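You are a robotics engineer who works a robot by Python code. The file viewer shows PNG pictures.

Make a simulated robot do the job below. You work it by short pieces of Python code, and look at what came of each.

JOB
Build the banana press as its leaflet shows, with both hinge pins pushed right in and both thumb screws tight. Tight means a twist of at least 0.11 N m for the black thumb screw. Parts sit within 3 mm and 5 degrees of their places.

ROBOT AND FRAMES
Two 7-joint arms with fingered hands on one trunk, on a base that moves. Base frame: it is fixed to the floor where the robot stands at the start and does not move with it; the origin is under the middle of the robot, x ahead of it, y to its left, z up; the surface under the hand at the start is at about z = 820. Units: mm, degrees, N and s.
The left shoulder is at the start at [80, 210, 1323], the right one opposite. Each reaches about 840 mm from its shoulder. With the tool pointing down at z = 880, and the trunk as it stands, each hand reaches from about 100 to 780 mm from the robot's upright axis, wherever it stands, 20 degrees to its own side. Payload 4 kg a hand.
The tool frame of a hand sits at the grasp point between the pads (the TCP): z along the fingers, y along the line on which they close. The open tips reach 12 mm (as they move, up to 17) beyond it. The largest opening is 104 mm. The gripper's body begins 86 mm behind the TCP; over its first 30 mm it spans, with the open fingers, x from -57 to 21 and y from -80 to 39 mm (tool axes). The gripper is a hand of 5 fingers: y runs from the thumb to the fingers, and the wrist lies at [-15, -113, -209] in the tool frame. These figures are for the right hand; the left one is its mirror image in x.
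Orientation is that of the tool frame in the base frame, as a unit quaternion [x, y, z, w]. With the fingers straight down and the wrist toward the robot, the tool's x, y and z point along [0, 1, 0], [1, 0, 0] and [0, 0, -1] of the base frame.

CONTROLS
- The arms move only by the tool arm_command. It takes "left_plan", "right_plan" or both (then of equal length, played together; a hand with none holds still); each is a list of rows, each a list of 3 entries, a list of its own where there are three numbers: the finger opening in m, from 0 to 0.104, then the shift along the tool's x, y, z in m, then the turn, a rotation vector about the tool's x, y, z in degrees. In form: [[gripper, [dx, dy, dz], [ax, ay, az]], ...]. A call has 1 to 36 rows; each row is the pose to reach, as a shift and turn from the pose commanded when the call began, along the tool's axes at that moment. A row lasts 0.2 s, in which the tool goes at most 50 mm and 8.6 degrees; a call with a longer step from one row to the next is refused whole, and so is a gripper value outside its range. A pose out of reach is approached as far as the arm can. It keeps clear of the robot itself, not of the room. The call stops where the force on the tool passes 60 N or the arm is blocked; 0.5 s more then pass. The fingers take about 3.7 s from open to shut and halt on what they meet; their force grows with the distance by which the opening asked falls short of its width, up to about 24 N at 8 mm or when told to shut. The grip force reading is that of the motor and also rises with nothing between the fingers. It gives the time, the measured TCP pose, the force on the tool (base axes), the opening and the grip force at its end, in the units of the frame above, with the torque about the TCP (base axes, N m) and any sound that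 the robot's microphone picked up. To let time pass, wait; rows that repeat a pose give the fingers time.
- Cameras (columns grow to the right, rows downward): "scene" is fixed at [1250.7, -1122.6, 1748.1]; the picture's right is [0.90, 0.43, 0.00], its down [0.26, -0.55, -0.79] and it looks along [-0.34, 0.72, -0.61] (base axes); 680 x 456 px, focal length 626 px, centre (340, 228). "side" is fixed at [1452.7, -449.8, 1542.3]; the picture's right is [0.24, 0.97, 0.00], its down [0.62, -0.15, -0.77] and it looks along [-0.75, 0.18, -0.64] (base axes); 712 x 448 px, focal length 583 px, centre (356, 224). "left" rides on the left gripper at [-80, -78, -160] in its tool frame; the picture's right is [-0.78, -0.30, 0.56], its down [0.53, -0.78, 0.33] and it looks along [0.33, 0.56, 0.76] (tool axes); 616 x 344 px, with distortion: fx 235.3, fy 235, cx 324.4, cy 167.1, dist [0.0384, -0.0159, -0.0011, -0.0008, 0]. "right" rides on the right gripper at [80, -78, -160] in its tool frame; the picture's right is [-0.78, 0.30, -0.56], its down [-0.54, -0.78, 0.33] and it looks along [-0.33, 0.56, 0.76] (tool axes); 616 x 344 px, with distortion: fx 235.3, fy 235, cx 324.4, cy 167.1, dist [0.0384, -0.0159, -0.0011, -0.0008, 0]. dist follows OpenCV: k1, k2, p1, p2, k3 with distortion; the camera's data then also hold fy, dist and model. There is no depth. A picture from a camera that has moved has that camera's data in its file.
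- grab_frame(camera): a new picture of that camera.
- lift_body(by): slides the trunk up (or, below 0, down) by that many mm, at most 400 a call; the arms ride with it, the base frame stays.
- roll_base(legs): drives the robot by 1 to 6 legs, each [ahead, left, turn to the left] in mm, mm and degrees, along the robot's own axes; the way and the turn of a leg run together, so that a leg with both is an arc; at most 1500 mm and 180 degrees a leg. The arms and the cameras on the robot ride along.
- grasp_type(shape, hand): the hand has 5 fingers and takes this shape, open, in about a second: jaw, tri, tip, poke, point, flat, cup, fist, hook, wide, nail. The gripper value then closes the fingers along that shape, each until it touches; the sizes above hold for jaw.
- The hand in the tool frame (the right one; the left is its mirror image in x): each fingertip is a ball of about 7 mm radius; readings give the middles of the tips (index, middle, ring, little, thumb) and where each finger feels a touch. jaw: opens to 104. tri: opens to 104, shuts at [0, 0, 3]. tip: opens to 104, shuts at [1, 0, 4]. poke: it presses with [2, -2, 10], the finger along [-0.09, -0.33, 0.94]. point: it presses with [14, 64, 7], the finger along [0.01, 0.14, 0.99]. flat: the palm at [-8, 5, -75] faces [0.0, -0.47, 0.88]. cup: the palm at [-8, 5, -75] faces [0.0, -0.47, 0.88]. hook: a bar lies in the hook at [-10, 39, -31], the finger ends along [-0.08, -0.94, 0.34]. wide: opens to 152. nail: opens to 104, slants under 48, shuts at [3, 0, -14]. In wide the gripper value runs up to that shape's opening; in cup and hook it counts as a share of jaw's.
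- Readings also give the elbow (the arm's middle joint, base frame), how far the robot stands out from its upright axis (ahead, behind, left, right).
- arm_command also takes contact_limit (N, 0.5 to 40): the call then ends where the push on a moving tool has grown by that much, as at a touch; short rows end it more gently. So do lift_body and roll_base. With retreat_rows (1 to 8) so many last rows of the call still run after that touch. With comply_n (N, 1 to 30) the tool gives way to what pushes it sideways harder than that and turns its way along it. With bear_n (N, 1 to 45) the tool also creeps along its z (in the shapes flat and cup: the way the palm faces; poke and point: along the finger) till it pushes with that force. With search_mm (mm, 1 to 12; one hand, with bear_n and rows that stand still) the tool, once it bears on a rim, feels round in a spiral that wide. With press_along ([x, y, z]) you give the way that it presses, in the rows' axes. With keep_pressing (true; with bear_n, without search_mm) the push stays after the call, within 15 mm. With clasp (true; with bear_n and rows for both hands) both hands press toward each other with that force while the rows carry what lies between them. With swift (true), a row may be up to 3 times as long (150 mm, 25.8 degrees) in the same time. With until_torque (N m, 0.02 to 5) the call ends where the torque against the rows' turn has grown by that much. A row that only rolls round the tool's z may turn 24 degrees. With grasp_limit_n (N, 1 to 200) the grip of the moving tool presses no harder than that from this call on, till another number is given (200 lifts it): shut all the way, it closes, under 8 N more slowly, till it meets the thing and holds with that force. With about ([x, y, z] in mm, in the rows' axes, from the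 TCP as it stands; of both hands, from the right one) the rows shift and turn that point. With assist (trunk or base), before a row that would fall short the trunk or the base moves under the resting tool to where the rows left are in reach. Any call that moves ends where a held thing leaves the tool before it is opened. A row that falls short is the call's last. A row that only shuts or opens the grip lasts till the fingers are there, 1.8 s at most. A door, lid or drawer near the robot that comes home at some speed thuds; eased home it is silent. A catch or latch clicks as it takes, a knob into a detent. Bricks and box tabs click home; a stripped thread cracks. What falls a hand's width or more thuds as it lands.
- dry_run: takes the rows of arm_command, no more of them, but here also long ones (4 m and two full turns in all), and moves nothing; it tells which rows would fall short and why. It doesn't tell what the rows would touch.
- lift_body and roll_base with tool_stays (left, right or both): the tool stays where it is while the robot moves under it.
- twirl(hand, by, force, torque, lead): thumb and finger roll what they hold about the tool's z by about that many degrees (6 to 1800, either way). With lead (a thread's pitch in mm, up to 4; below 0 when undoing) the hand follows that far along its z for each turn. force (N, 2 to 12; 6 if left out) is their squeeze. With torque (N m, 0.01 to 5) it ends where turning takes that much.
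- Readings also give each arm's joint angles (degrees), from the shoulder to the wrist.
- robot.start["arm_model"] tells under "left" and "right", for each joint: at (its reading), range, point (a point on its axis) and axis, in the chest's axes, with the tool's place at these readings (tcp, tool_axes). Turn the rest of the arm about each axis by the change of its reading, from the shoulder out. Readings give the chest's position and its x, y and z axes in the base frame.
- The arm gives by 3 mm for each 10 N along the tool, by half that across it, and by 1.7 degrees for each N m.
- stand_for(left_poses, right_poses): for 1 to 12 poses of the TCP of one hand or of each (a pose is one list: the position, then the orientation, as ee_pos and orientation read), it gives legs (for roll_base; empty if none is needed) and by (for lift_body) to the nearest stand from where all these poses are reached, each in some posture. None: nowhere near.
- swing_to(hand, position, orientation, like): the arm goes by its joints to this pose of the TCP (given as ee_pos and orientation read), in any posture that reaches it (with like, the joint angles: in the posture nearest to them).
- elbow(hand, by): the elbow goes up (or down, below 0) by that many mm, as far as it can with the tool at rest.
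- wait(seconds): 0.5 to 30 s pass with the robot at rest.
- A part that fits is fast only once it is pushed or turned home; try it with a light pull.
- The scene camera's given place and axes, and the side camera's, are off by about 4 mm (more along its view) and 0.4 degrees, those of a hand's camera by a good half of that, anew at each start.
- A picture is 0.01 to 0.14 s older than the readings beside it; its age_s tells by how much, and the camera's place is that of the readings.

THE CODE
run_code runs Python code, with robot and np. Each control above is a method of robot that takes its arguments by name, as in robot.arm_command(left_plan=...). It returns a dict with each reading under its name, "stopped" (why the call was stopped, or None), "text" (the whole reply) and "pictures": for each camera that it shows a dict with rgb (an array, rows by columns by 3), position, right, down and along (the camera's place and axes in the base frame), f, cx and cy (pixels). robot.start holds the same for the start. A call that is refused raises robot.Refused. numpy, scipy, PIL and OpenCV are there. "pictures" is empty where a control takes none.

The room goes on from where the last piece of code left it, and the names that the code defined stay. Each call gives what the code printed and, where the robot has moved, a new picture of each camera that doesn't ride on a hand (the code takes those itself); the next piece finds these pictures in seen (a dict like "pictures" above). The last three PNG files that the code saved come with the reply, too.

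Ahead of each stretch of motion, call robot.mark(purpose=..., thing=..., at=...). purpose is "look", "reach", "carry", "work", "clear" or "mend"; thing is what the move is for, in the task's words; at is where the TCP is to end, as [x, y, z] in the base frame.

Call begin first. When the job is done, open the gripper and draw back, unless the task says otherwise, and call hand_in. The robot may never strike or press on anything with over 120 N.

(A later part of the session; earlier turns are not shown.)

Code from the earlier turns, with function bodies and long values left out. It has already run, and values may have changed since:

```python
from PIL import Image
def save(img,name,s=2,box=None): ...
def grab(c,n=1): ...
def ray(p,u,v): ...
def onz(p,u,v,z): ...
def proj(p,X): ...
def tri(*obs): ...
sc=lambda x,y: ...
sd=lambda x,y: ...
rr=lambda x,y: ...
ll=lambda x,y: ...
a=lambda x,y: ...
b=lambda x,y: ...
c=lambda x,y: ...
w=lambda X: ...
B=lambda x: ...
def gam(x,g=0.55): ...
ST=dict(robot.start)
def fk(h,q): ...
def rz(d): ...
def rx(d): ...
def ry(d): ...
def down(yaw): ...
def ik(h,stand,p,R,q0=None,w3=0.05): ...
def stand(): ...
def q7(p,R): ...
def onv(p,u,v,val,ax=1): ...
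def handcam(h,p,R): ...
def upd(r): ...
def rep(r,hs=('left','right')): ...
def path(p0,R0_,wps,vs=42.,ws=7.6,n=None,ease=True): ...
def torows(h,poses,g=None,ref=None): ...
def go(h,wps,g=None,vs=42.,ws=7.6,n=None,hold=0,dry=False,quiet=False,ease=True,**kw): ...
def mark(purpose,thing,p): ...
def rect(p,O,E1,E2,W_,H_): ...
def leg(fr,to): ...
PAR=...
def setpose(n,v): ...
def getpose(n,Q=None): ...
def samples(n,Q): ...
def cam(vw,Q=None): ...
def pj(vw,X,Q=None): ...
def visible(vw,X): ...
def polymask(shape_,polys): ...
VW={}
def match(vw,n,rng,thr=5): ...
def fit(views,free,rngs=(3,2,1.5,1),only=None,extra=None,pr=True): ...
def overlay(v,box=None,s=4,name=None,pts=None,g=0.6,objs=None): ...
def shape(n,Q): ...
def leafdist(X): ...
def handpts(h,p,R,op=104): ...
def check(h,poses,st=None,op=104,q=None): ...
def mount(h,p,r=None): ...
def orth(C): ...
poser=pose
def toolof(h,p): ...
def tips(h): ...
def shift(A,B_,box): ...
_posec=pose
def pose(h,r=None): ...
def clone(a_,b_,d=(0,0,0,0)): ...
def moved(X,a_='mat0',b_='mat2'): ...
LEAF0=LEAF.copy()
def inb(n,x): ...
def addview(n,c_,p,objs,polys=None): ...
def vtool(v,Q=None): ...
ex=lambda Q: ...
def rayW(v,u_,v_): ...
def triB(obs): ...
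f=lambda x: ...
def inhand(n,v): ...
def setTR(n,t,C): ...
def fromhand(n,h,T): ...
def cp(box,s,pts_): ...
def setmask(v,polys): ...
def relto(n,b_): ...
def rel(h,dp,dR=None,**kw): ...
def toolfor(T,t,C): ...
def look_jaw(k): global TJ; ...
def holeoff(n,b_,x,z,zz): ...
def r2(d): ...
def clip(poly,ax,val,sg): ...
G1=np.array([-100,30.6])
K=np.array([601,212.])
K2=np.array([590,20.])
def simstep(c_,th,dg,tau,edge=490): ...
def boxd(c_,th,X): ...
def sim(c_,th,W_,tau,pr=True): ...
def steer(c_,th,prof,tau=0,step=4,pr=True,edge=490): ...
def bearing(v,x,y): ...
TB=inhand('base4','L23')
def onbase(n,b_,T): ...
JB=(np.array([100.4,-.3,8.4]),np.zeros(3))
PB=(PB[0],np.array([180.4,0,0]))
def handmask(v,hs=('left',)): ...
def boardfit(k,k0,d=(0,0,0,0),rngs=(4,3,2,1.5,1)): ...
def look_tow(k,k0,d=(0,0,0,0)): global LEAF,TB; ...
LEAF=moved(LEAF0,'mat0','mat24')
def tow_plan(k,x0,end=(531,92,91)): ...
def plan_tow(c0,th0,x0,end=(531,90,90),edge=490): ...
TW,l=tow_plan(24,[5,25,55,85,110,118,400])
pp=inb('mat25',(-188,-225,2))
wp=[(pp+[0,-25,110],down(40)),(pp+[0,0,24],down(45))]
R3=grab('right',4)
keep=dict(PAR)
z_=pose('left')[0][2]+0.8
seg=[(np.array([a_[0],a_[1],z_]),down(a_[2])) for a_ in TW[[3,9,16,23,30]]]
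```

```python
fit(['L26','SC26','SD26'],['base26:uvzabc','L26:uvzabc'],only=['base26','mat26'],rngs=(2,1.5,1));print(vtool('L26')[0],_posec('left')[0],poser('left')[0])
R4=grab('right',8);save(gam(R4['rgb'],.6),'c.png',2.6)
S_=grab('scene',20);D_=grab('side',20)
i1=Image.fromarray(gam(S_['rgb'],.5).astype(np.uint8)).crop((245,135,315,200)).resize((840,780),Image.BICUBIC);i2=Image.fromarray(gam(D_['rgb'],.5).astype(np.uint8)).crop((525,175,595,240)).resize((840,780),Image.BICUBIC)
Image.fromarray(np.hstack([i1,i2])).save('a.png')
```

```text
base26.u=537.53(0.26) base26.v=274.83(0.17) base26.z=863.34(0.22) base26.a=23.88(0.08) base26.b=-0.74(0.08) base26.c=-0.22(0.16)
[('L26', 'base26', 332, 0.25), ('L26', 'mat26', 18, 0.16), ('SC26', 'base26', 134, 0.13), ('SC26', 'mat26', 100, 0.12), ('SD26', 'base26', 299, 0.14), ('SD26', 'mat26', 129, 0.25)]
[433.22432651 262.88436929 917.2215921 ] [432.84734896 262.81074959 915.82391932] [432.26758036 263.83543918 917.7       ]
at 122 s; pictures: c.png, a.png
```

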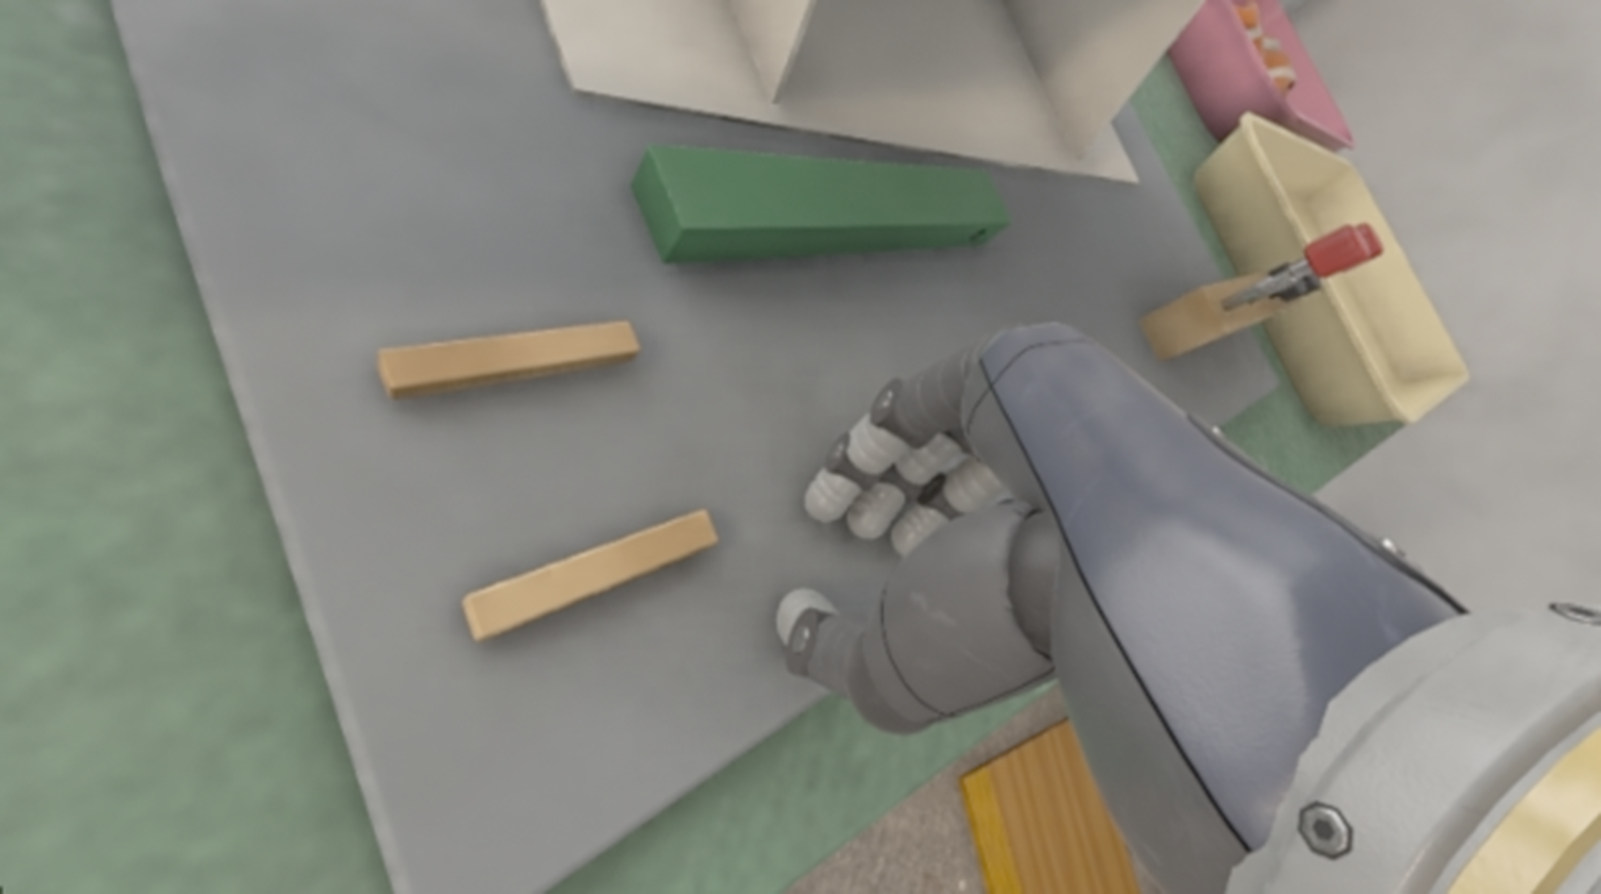

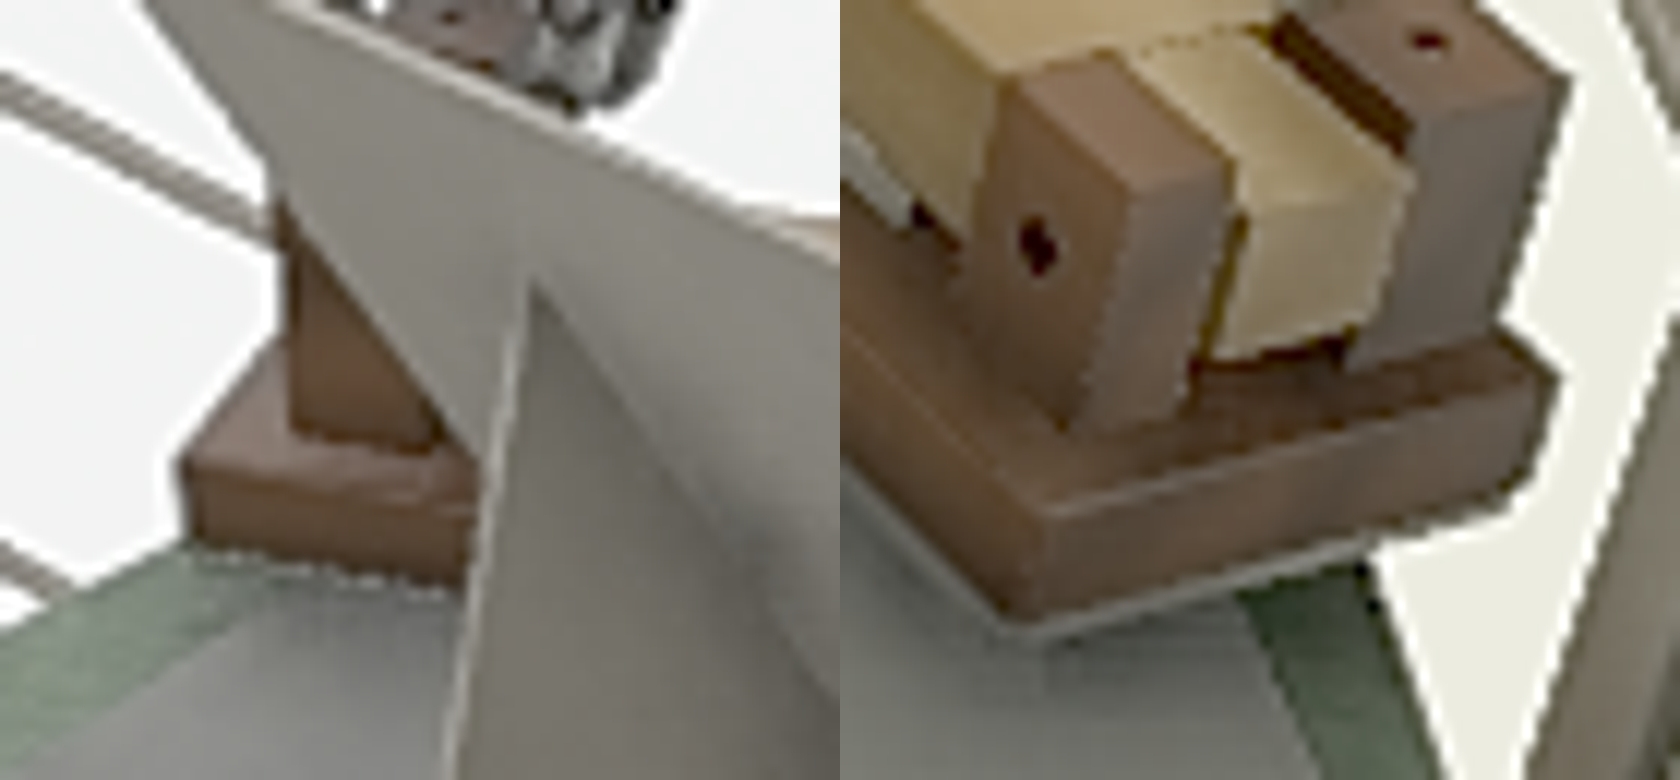

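```python
def look_tow(k,k0,d=(0,0,0,0),pics=True):
    global LEAF,TB
    fromhand(f'base{k}','left',TB);b_=f'base{k}'
    o=[b_,f'jaw{k}',f'plate{k}',f'mat{k}',f'green{k}',f'rack{k}']
    def sync(): onbase(f'jaw{k}',b_,JB);onbase(f'plate{k}',b_,PB)
    sync()
    addview(f'L{k}','left',grab('left',6),o);addview(f'SC{k}','scene',grab('scene',8),o);addview(f'SD{k}','side',grab('side',8),o,[[(190,420),(445,428),(445,448),(190,448)]]);handmask(f'SC{k}',('left','right'));handmask(f'SD{k}',('left','right'))
    boardfit(k,k0,d);LEAF=moved(LEAF0,'mat0',f'mat{k}')
    for rg in((5,4),(3,2),(1.5,1)):
        fit([f'L{k}',f'SC{k}',f'SD{k}'],[b_+':uva'] if rg[0]>4 else [b_+':uvzabc',f'L{k}:uvzabc'],rngs=rg,only=[b_,f'mat{k}'],pr=rg[0]<2);sync()
    TB=inhand(b_,f'L{k}');t,R=getpose(b_)
    print('board moved',(getpose(f'mat{k}')[0]-getpose('mat0')[0]).round(1),'leaf',LEAF[1:3].round().tolist(),'TCP in base',(R.T@(vtool(f'L{k}')[0]-t)).round(1))
    if pics: overlay(f'L{k}',None,2.6,'a.png');overlay(f'SC{k}',(110,90,400,290),5,'b.png')
TB=inhand('base26','L26');t,R=getpose('base26');print(R.T@(vtool('L26')[0]-t))
r=rel('left',(0,0,3),vs=1.5,hold=2,ease=False)
look_tow(27,26,pics=False)
```

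```text
[-99.50789655  31.09665625  55.27670623]
stopped: None t 122.6
left [430.8 263.7 917.8] y [ 0.924  0.382 -0.009] z [-0.005 -0.012 -1.   ] 
  F [  5.2   1.  -11.2] T [ 0.03 -0.02  0.08] open 26.0 gf 24.1 
  q [31.7, 24.1, 21.8, 86.6, 15.4, -81.5, -40.6] elb [ 207.3  -20.6 1015.6]
  > left_mean force: [4.38, -0.65, -12.4]
  > left_touch: [[-9.4, 16.7, 3.6], [8.1, 16.4, 4.1], -, -, [-0.6, -16.6, 3.6]]
  > right_mean force: [-1.5, -1.05, 21.77]
  > right_still pressing with: 22
  > right_touch: [[9.7, 19.3, 12.1], -, -, -, [3.9, -21.7, 10.4]]
  > left joints allow a turn about the tool's z of: [140.0, -190.0]
  stand [  86.6 -305.9   10.7 1295.9]
mat27.u=760.45(0.14) mat27.v=73.05(0.15) mat27.a=4.24(0.04) green27.u=739.81(0.30) green27.v=-27.90(0.21) green27.a=4.06(0.15) rack27.u=977.02(0.29) rack27.v=-101.62(0.13) rack27.a=4.15(0.13)
[('SC27', 'mat27', 100, 0.12), ('SC27', 'green27', 109, 0.12), ('SC27', 'rack27', 100, 0.1), ('SD27', 'mat27', 120, 0.19), ('SD27', 'green27', 108, 0.13), ('SD27', 'rack27', 87, 0.2)]
base27.u=536.22(0.26) base27.v=274.62(0.17) base27.z=863.37(0.22) base27.a=23.82(0.08) base27.b=-0.74(0.08) base27.c=-0.25(0.16)
[('L27', 'base27', 340, 0.24), ('L27', 'mat27', 18, 0.16), ('SC27', 'base27', 132, 0.13), ('SC27', 'mat27', 100, 0.12), ('SD27', 'base27', 313, 0.14), ('SD27', 'mat27', 119, 0.25)]
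board moved [-45.8   4.8  -0. ] leaf [[562.0, 51.0, 1095.0], [562.0, 203.0, 833.0]] TCP in base [-99.3  30.9  55.8]
at 123 s; pictures: scene, side
```

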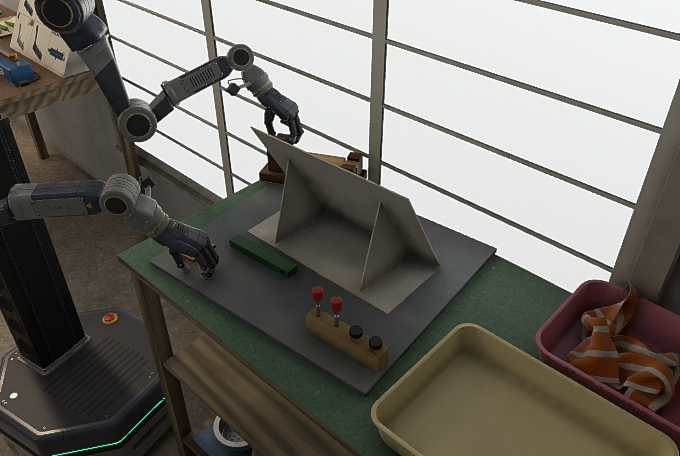

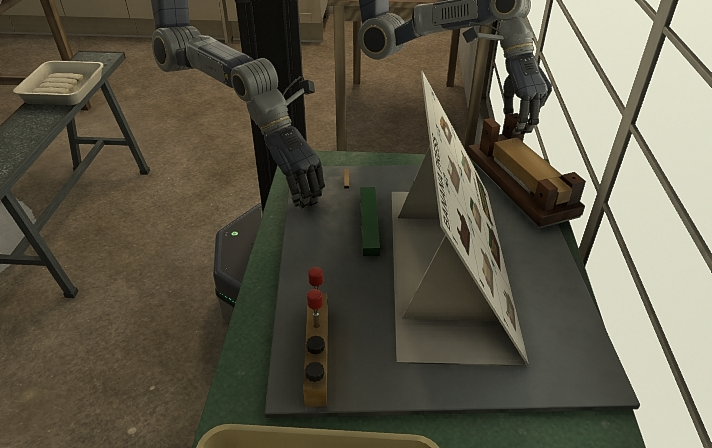

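```python
r=rel('left',(0,0,4),vs=1.5,hold=2,ease=False)
look_tow(28,27,pics=False)
```

```text
stopped: None t 123.7
left [430.2 262.9 921.1] y [ 0.924  0.382 -0.013] z [-0.008 -0.014 -1.   ] 
  F [  3.6   0.6 -13.3] T [0.02 0.05 0.12] open 25.6 gf 24.4 
  q [31.7, 24.2, 21.8, 87.1, 15.2, -82.2, -40.3] elb [ 208.5  -18.8 1016.4]
  > left_mean force: [4.34, -0.56, -12.85]
  > left_touch: [[-8.5, 16.9, 3.7], [8.2, 17.2, 4.2], -, -, [-0.3, -16.6, 3.1]]
  > right_mean force: [-1.6, -1.65, 21.42]
  > right_still pressing with: 22
  > right_touch: [[9.8, 19.1, 11.7], -, -, -, [4.2, -21.7, 11.1]]
  > left joints allow a turn about the tool's z of: [140.0, -200.0]
  stand [  86.7 -305.9   10.7 1295.9]
mat28.u=760.44(0.14) mat28.v=73.06(0.15) mat28.a=4.24(0.04) green28.u=739.82(0.30) green28.v=-27.88(0.21) green28.a=4.07(0.15) rack28.u=976.99(0.30) rack28.v=-101.59(0.13) rack28.a=4.17(0.13)
[('SC28', 'mat28', 100, 0.12), ('SC28', 'green28', 109, 0.13), ('SC28', 'rack28', 100, 0.11), ('SD28', 'mat28', 120, 0.14), ('SD28', 'green28', 108, 0.13), ('SD28', 'rack28', 88, 0.2)]
base28.u=534.46(0.26) base28.v=274.15(0.17) base28.z=864.85(0.22) base28.a=23.92(0.08) base28.b=-0.01(0.08) base28.c=-0.07(0.16)
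[('L28', 'base28', 342, 0.25), ('L28', 'mat28', 16, 0.16), ('SC28', 'base28', 137, 0.14), ('SC28', 'mat28', 100, 0.12), ('SD28', 'base28', 300, 0.15), ('SD28', 'mat28', 120, 0.25)]
board moved [-45.8   4.8  -0. ] leaf [[562.0, 51.0, 1095.0], [562.0, 203.0, 833.0]] TCP in base [-99.5  30.5  56.5]
at 124 s; pictures: scene, side
```

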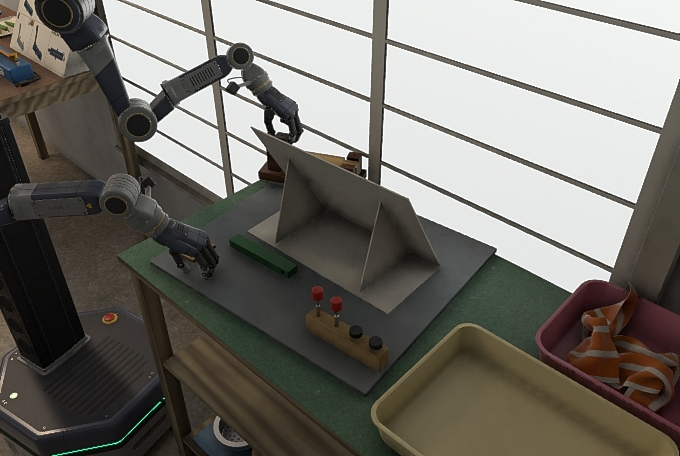

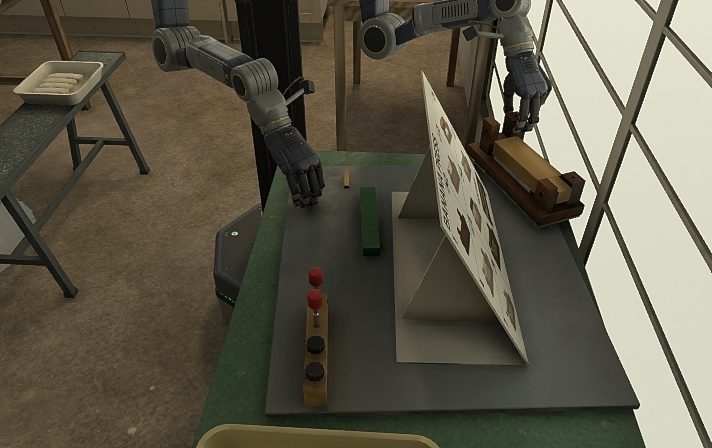

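```python
import inspect
print(stand()); print(pose('left')); print(pose('right'))
print(np.round(TW,1))
```

```text
(np.float64(86.74084506236468), np.float64(-305.85965049000305), 10.7, 1295.9)
(array([430.16983345, 262.91461716, 921.09147347]), array([[-0.38251171,  0.92391461, -0.00816037],
       [ 0.92390203,  0.38238606, -0.01363587],
       [-0.00947796, -0.01275526, -0.99987373]]))
(array([ 592.85990002, -162.28245372,  843.05163014]), array([[-0.70658683,  0.70755504,  0.01004577],
       [ 0.70762424,  0.70654823,  0.00758516],
       [-0.0017309 ,  0.0124682 , -0.99992077]]))
[[543.4 302.9  11.4]
 [539.3 303.   11.5]
 [535.3 302.9  11.7]
 [531.3 302.8  11.8]
 [527.2 302.6  11.9]
 [523.2 302.3  12.1]
 [519.2 301.9  12.3]
 [515.2 301.4  12.5]
 [511.2 300.8  12.7]
 [507.2 300.1  13. ]
 [503.3 299.3  13.2]
 [499.3 298.4  13.5]
 [495.4 297.4  13.8]
 [491.5 296.3  14.1]
 [487.7 295.2  14.4]
 [483.9 293.9  14.8]
 [480.1 292.5  15.1]
 [476.3 291.   15.5]
 [472.6 289.5  15.9]
 [468.9 287.8  16.3]
 [465.3 286.   16.8]
 [461.7 284.2  17.3]
 [458.2 282.2  17.8]
 [454.7 280.1  18.3]
 [451.3 278.   18.8]
 [448.  275.7  19.4]
 [444.7 273.4  20. ]
 [441.5 270.9  20.6]
 [438.4 268.4  21.3]
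 [435.3 265.7  21.9]
 [432.3 263.   22.6]
 [429.5 260.2  23.4]
 [426.7 257.2  24.1]
 [424.  254.2  24.9]
 [421.4 251.1  25.7]
 [418.9 248.   26.5]
 [416.5 244.7  27.4]
 [414.2 241.4  28.3]
 [412.  238.   29.2]
 [410.  234.5  30.1]
 [408.  231.   31. ]
 [406.1 227.4  32. ]
 [404.4 223.8  33. ]
 [402.8 220.1  34. ]
 [401.3 216.4  35. ]
 [399.9 212.6  36. ]
 [398.6 208.7  37.1]
 [397.5 204.9  38.2]
 [396.5 201.   39.2]
 [395.6 197.   40.3]
 [394.9 193.1  41.4]
 [394.3 189.1  42.6]
 [393.9 185.   43.7]
 [393.6 181.   44.8]
 [393.4 177.   46. ]
 [393.4 173.   47.1]
 [393.5 168.9  48.2]
 [393.8 164.9  49.4]
 [394.1 160.9  50.5]
 [394.6 156.9  51.6]
 [395.2 152.9  52.7]
 [395.9 148.9  53.8]
 [396.6 144.9  54.9]
 [397.5 141.   55.9]
 [398.4 137.1  56.9]
 [399.4 133.2  58. ]
 [400.4 129.3  59. ]
 [401.5 125.4  59.9]
 [402.6 121.5  60.9]
 [403.8 117.6  61.8]
 [404.9 113.8  62.7]
 [406.2 109.9  63.6]
 [407.4 106.1  64.4]
 [408.7 102.3  65.3]
 [410.   98.4  66.1]
 [411.3  94.6  66.9]
 [412.7  90.8  67.8]
 [414.1  87.   68.6]
 [415.5  83.3  69.4]
 [416.9  79.5  70.2]
 [418.4  75.7  70.9]
 [419.9  72.   71.7]
 [421.4  68.2  72.5]
 [422.9  64.5  73.3]
 [424.5  60.8  74.1]
 [426.1  57.1  74.8]
 [427.8  53.4  75.6]
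 [429.5  49.8  76.4]
 [431.2  46.1  77.1]
 [433.   42.5  77.9]
 [434.8  38.9  78.6]
 [436.7  35.3  79.4]
 [438.6  31.8  80.1]
 [440.6  28.3  80.9]
 [442.6  24.8  81.6]
 [444.7  21.3  82.4]
 [446.8  17.9  83.1]
 [449.   14.5  83.8]
 [451.2  11.1  84.6]
 [453.5   7.8  85.3]
 [455.9   4.5  86. ]
 [458.3   1.3  86.8]
 [460.7  -1.9  87.5]
 [463.3  -5.1  88.3]
 [465.8  -8.2  89. ]
 [468.5 -11.2  89.7]
 [471.2 -14.2  90.5]
 [473.9 -17.2  91.2]
 [476.7 -20.1  92. ]]
at 124 s; pictures: none, as the robot has not moved
```

```python
overlay('L28',None,2.2,'a.png');overlay('SC28',(60,60,460,330),3.6,'b.png');overlay('SD28',None,2,'c.png')
```

```text
at 124 s; pictures: a.png, b.png, c.png
```

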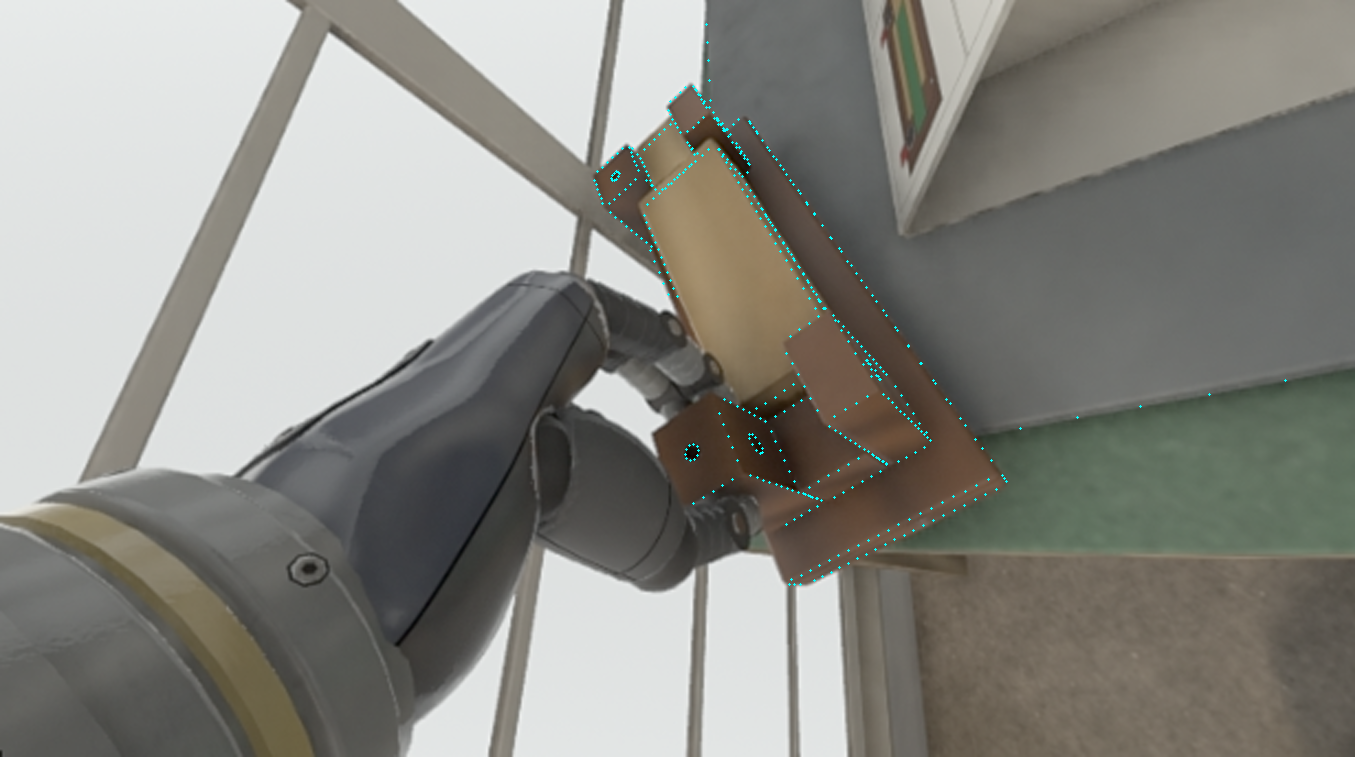

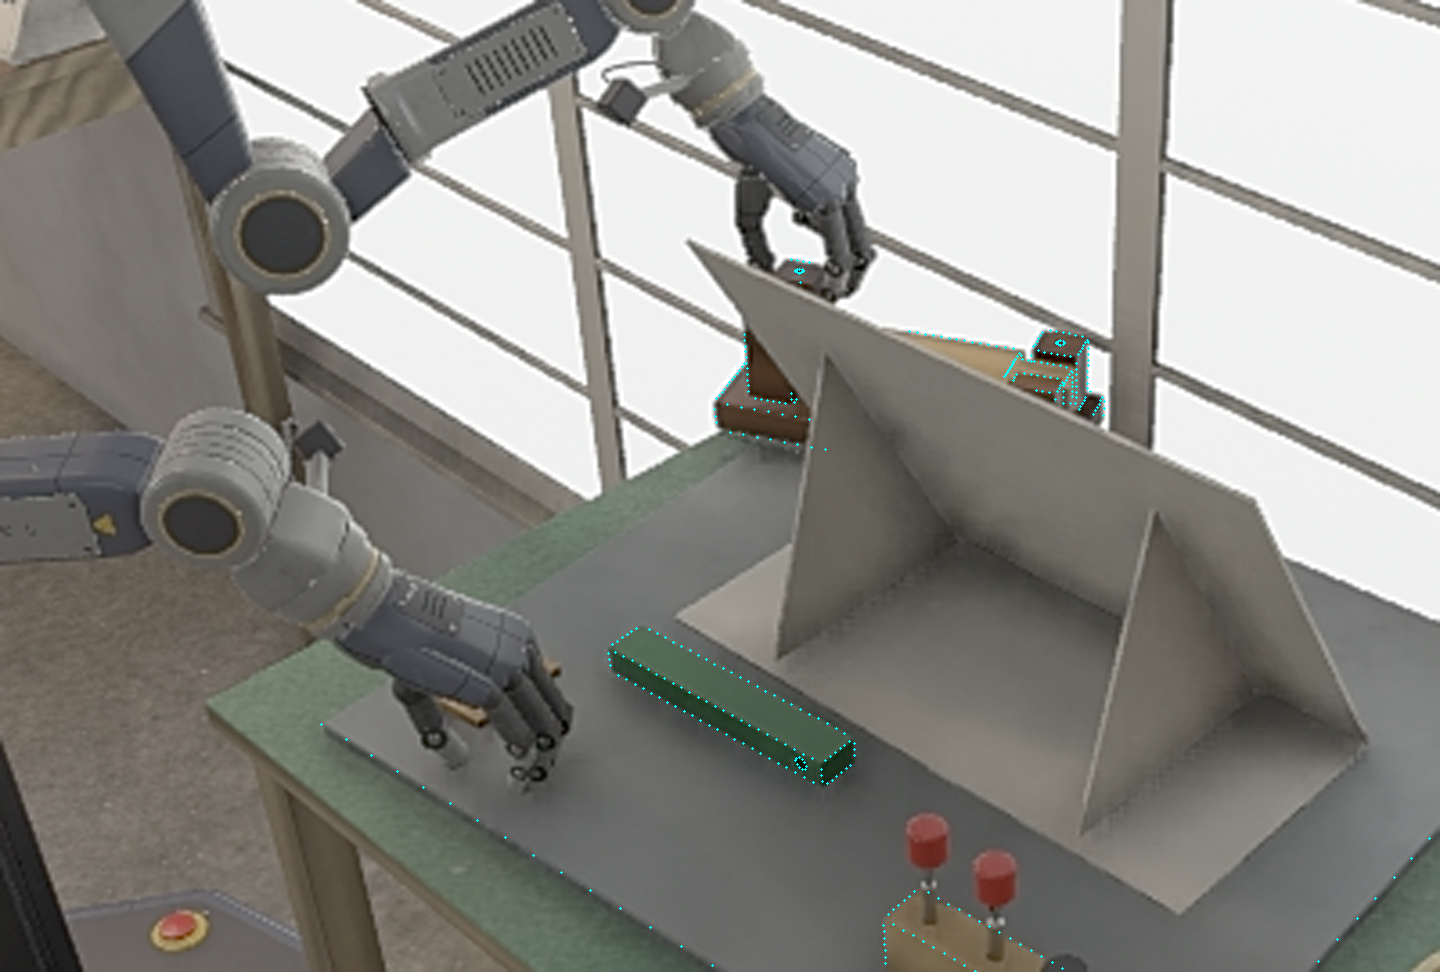

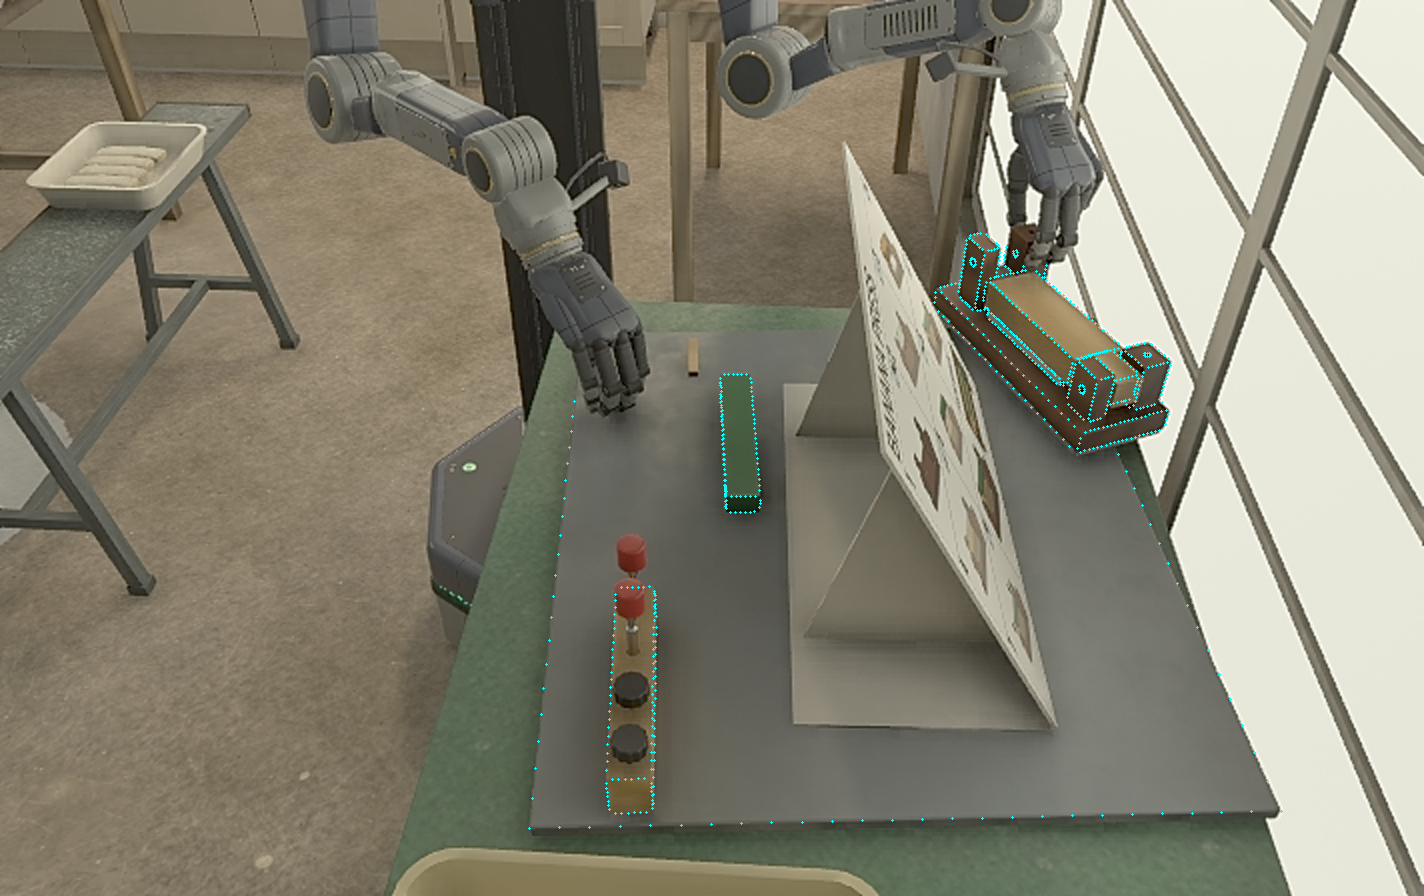

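```python
p,R=pose('left');z=p[2]
mark('carry','base of the banana press',[470,5,z])
def tilt_of(R):
    yaw=np.degrees(np.arctan2(R[1,1],R[0,1]));return yaw,down(yaw).T@R
yw,dT=tilt_of(R)
seg=[(np.array([TW[i,0]-2,TW[i,1]-1,z+min(1.5,(i-30)*.4)]),down(TW[i,2]+.3)@dT) for i in range(32,49,2)]
r=go('left',seg,vs=3.6,contact_limit=9)
rep(r,('right',))
look_tow(29,28)
```

```text
stopped: None t 128.4
left [394.2 201.  926.8] y [ 0.773  0.634 -0.011] z [-0.002 -0.015 -1.   ] 
  F [  4.4   1.1 -14. ] T [-0.01 -0.   -0.04] open 25.2 gf 24.4 
  q [23.1, 8.1, 20.7, 106.9, 7.0, -79.3, -14.8] elb [147.6 -79.  999.6]
  > left_touch: [[-8.8, 16.3, 4.1], [8.1, 16.9, 3.7], -, -, [1.4, -18.0, 3.4]]
  > right_still pressing with: 22
  > right_touch: [[9.9, 18.5, 12.5], -, -, -, [4.3, -21.2, 11.1]]
  > left joints allow a turn about the tool's z of: [200.0, -200.0]
  stand [  86.7 -305.9   10.7 1295.9]
stopped: None t 128.4
right [ 592.8 -162.3  843.1] y [0.708 0.707 0.013] z [ 0.01   0.008 -1.   ] 
  F [-0.6 -1.4 21.3] T [-0.17  0.28  0.03] open 29.9 gf 0.7 
  q [-10.0, 25.0, -24.9, 70.2, 11.0, -55.2, -1.1] elb [ 311.8 -465.8 1016.4]
  > left_touch: [[-8.8, 16.3, 4.1], [8.1, 16.9, 3.7], -, -, [1.4, -18.0, 3.4]]
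  > right_still pressing with: 22
  > right_touch: [[9.9, 18.5, 12.5], -, -, -, [4.3, -21.2, 11.1]]
  > left joints allow a turn about the tool's z of: [200.0, -200.0]
  stand [  86.7 -305.9   10.7 1295.9]
mat29.u=760.19(0.14) mat29.v=73.11(0.15) mat29.a=4.28(0.04) green29.u=739.75(0.31) green29.v=-27.93(0.23) green29.a=4.07(0.15) rack29.u=976.85(0.29) rack29.v=-101.35(0.12) rack29.a=4.23(0.12)
[('SC29', 'mat29', 100, 0.12), ('SC29', 'green29', 106, 0.12), ('SC29', 'rack29', 100, 0.11), ('SD29', 'mat29', 124, 0.13), ('SD29', 'green29', 107, 0.24), ('SD29', 'rack29', 94, 0.21)]
base29.u=490.85(0.34) base29.v=238.87(0.26) base29.z=869.07(0.28) base29.a=40.12(0.13) base29.b=0.83(0.12) base29.c=0.44(0.22)
[('L29', 'base29', 163, 0.33), ('L29', 'mat29', 20, 0.13), ('SC29', 'base29', 177, 0.38), ('SC29', 'mat29', 100, 0.12), ('SD29', 'base29', 174, 0.32), ('SD29', 'mat29', 124, 0.12)]
board moved [-46.1   4.8  -0. ] leaf [[562.0, 51.0, 1095.0], [561.0, 203.0, 833.0]] TCP in base [-98.3  30.9  55.5]
at 128 s; pictures: scene, side, a.png, b.png
```

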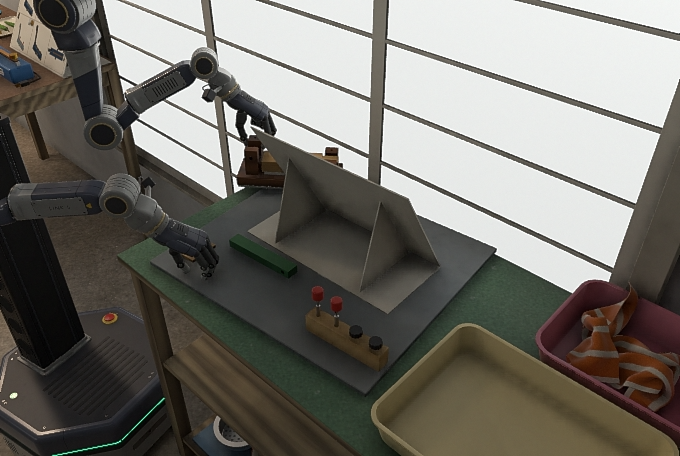

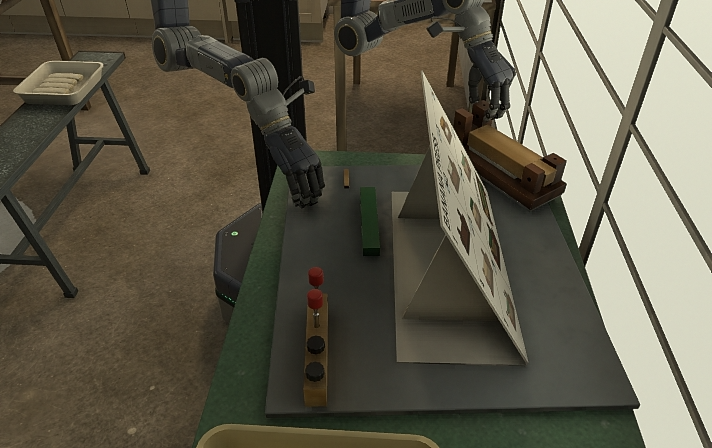

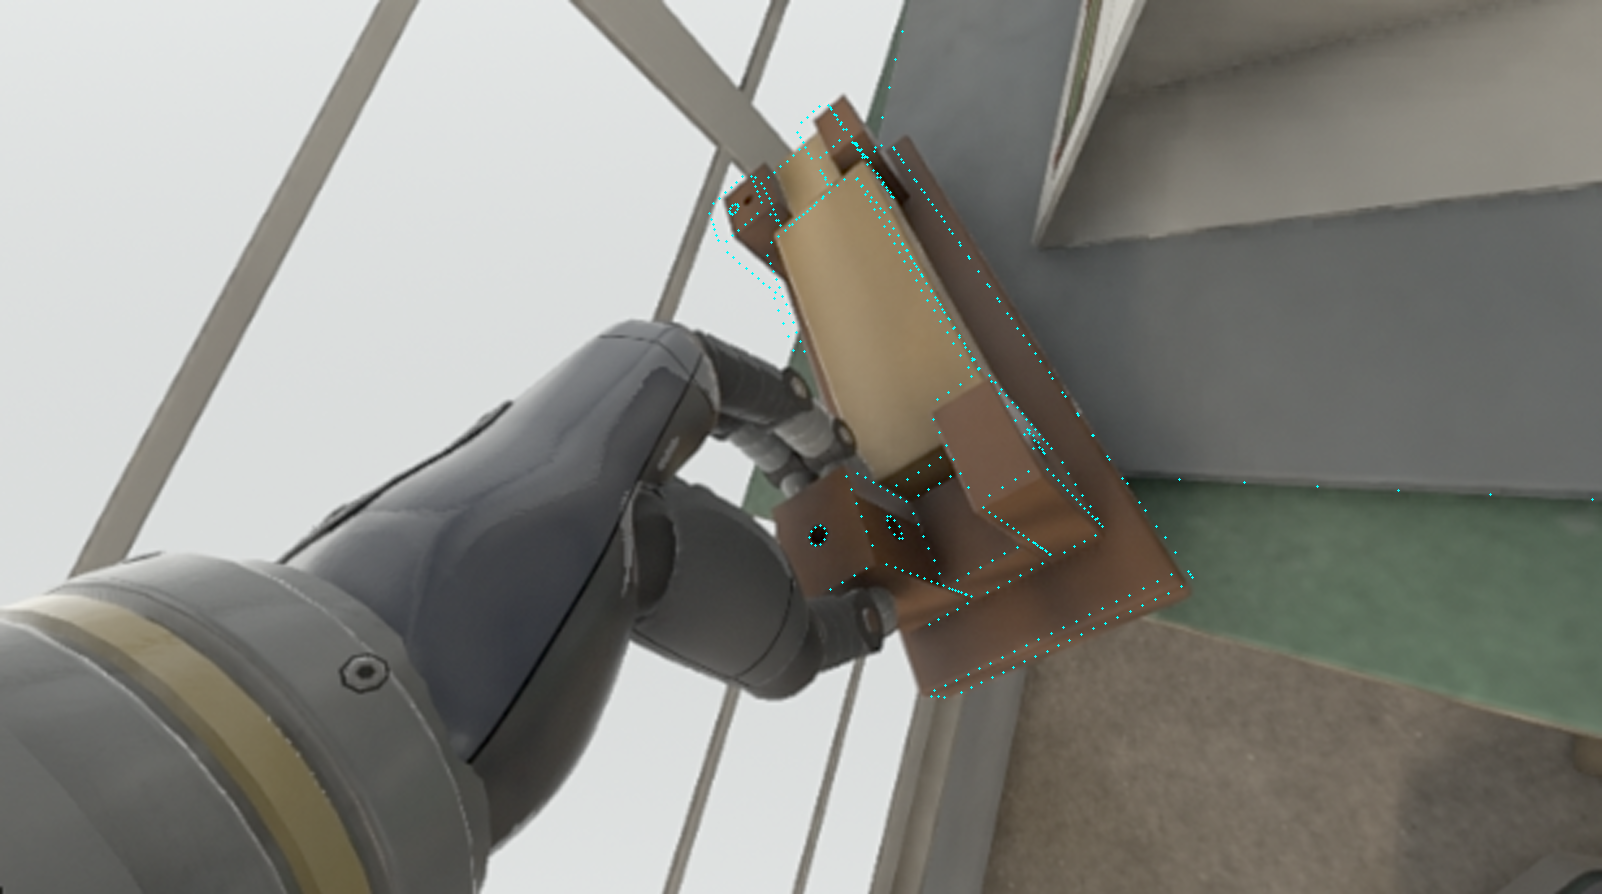

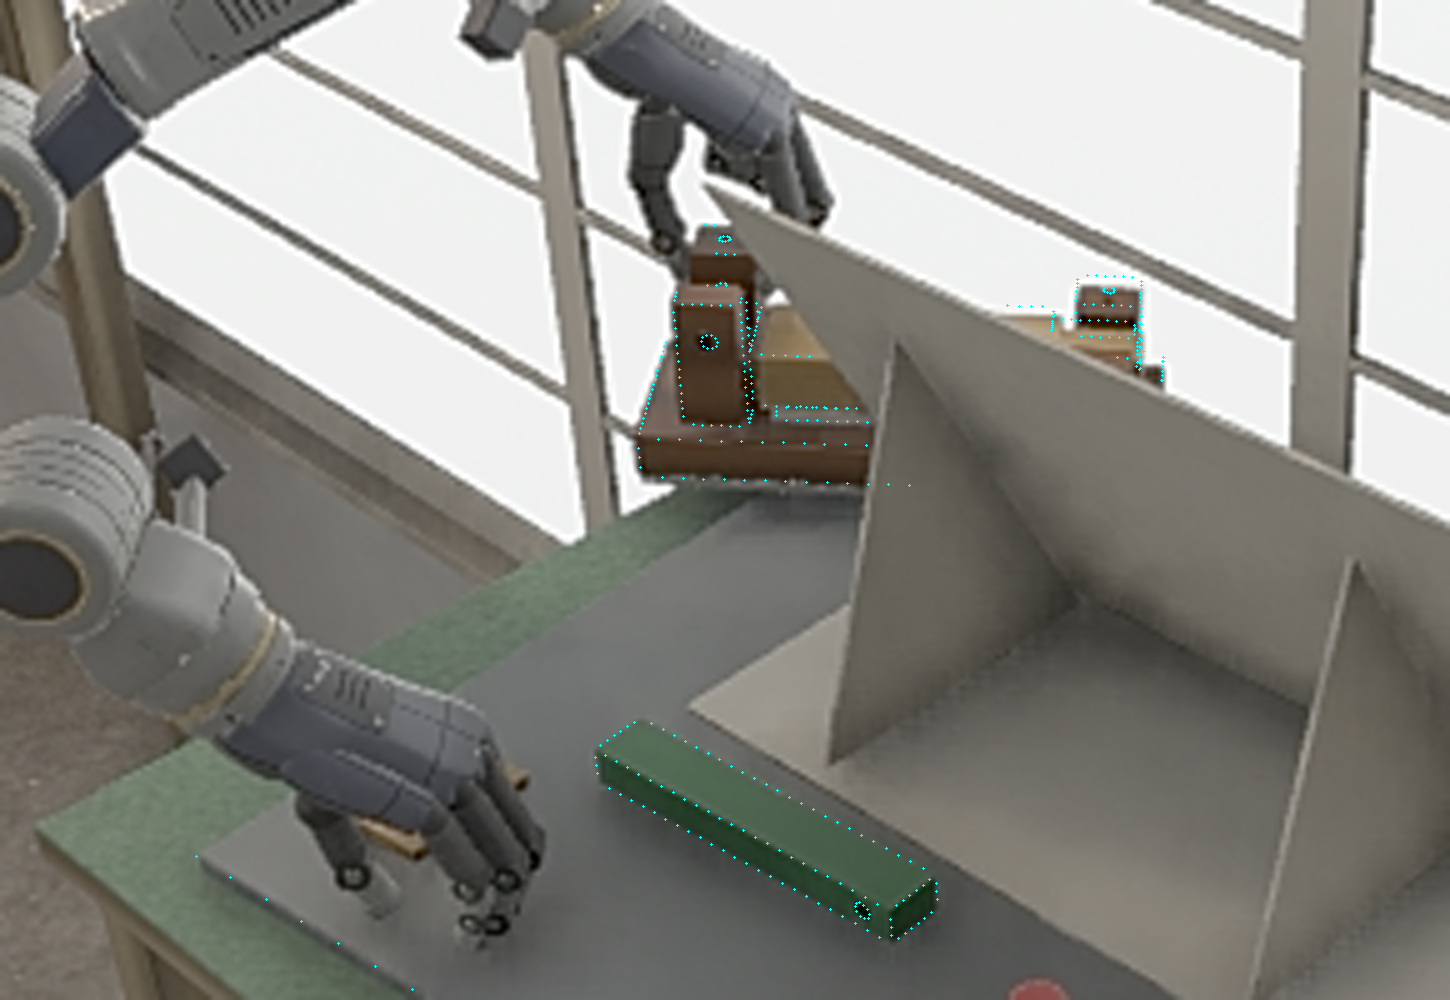

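```python
def rotabout(n,da,pt):
    t,R=getpose(n);Rz=rz(da);setTR(n,Rz@(t-pt)+pt,Rz@R)
def refit(k,das=(-1.5,)):
    global TB
    b_=f'base{k}'
    def sync(): onbase(f'jaw{k}',b_,JB);onbase(f'plate{k}',b_,PB)
    for c_ in 'uvzabc': PAR[f'L{k}.{c_}']=0.
    rotabout(b_,das[0],vtool(f'L{k}')[0]);sync()
    for rg in((4,3),(3,2),(1.5,1)):
        fit([f'L{k}',f'SC{k}',f'SD{k}'],[b_+':uvzabc',f'L{k}:uvzabc'],rngs=rg,only=[b_,f'mat{k}'],pr=rg[0]<2);sync()
    TB=inhand(b_,f'L{k}');t,R=getpose(b_);print('TCP in base',(R.T@(vtool(f'L{k}')[0]-t)).round(1),'leaf corner in base',(R.T@(LEAF[2]-t)).round(1))
print({k:round(v,2) for k,v in PAR.items() if k.startswith('L29') or k.startswith('L28')})
refit(29)
overlay('L29',None,2.4,'a.png');overlay('SD29',(400,60,640,260),5,'b.png')
print(K,K2,G1)
```

```text
{'L28.u': 0.42, 'L28.v': -1.43, 'L28.z': -0.46, 'L28.a': -0.05, 'L28.b': 0.02, 'L28.c': 0.04, 'L29.u': 1.81, 'L29.v': -1.85, 'L29.z': -0.03, 'L29.a': 0.04, 'L29.b': 0.13, 'L29.c': 0.11}
base29.u=490.25(0.30) base29.v=236.70(0.18) base29.z=866.56(0.24) base29.a=37.50(0.09) base29.b=1.21(0.08) base29.c=0.71(0.16)
[('L29', 'base29', 323, 0.23), ('L29', 'mat29', 20, 0.3), ('SC29', 'base29', 189, 0.22), ('SC29', 'mat29', 100, 0.12), ('SD29', 'base29', 267, 0.13), ('SD29', 'mat29', 124, 0.12)]
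TCP in base [-98.9  30.4  56.6] leaf corner in base [ 36.4 -70.5 -31.9]
[601. 212.] [590.  20.] [-100.    30.6]
at 128 s; pictures: a.png, b.png
```

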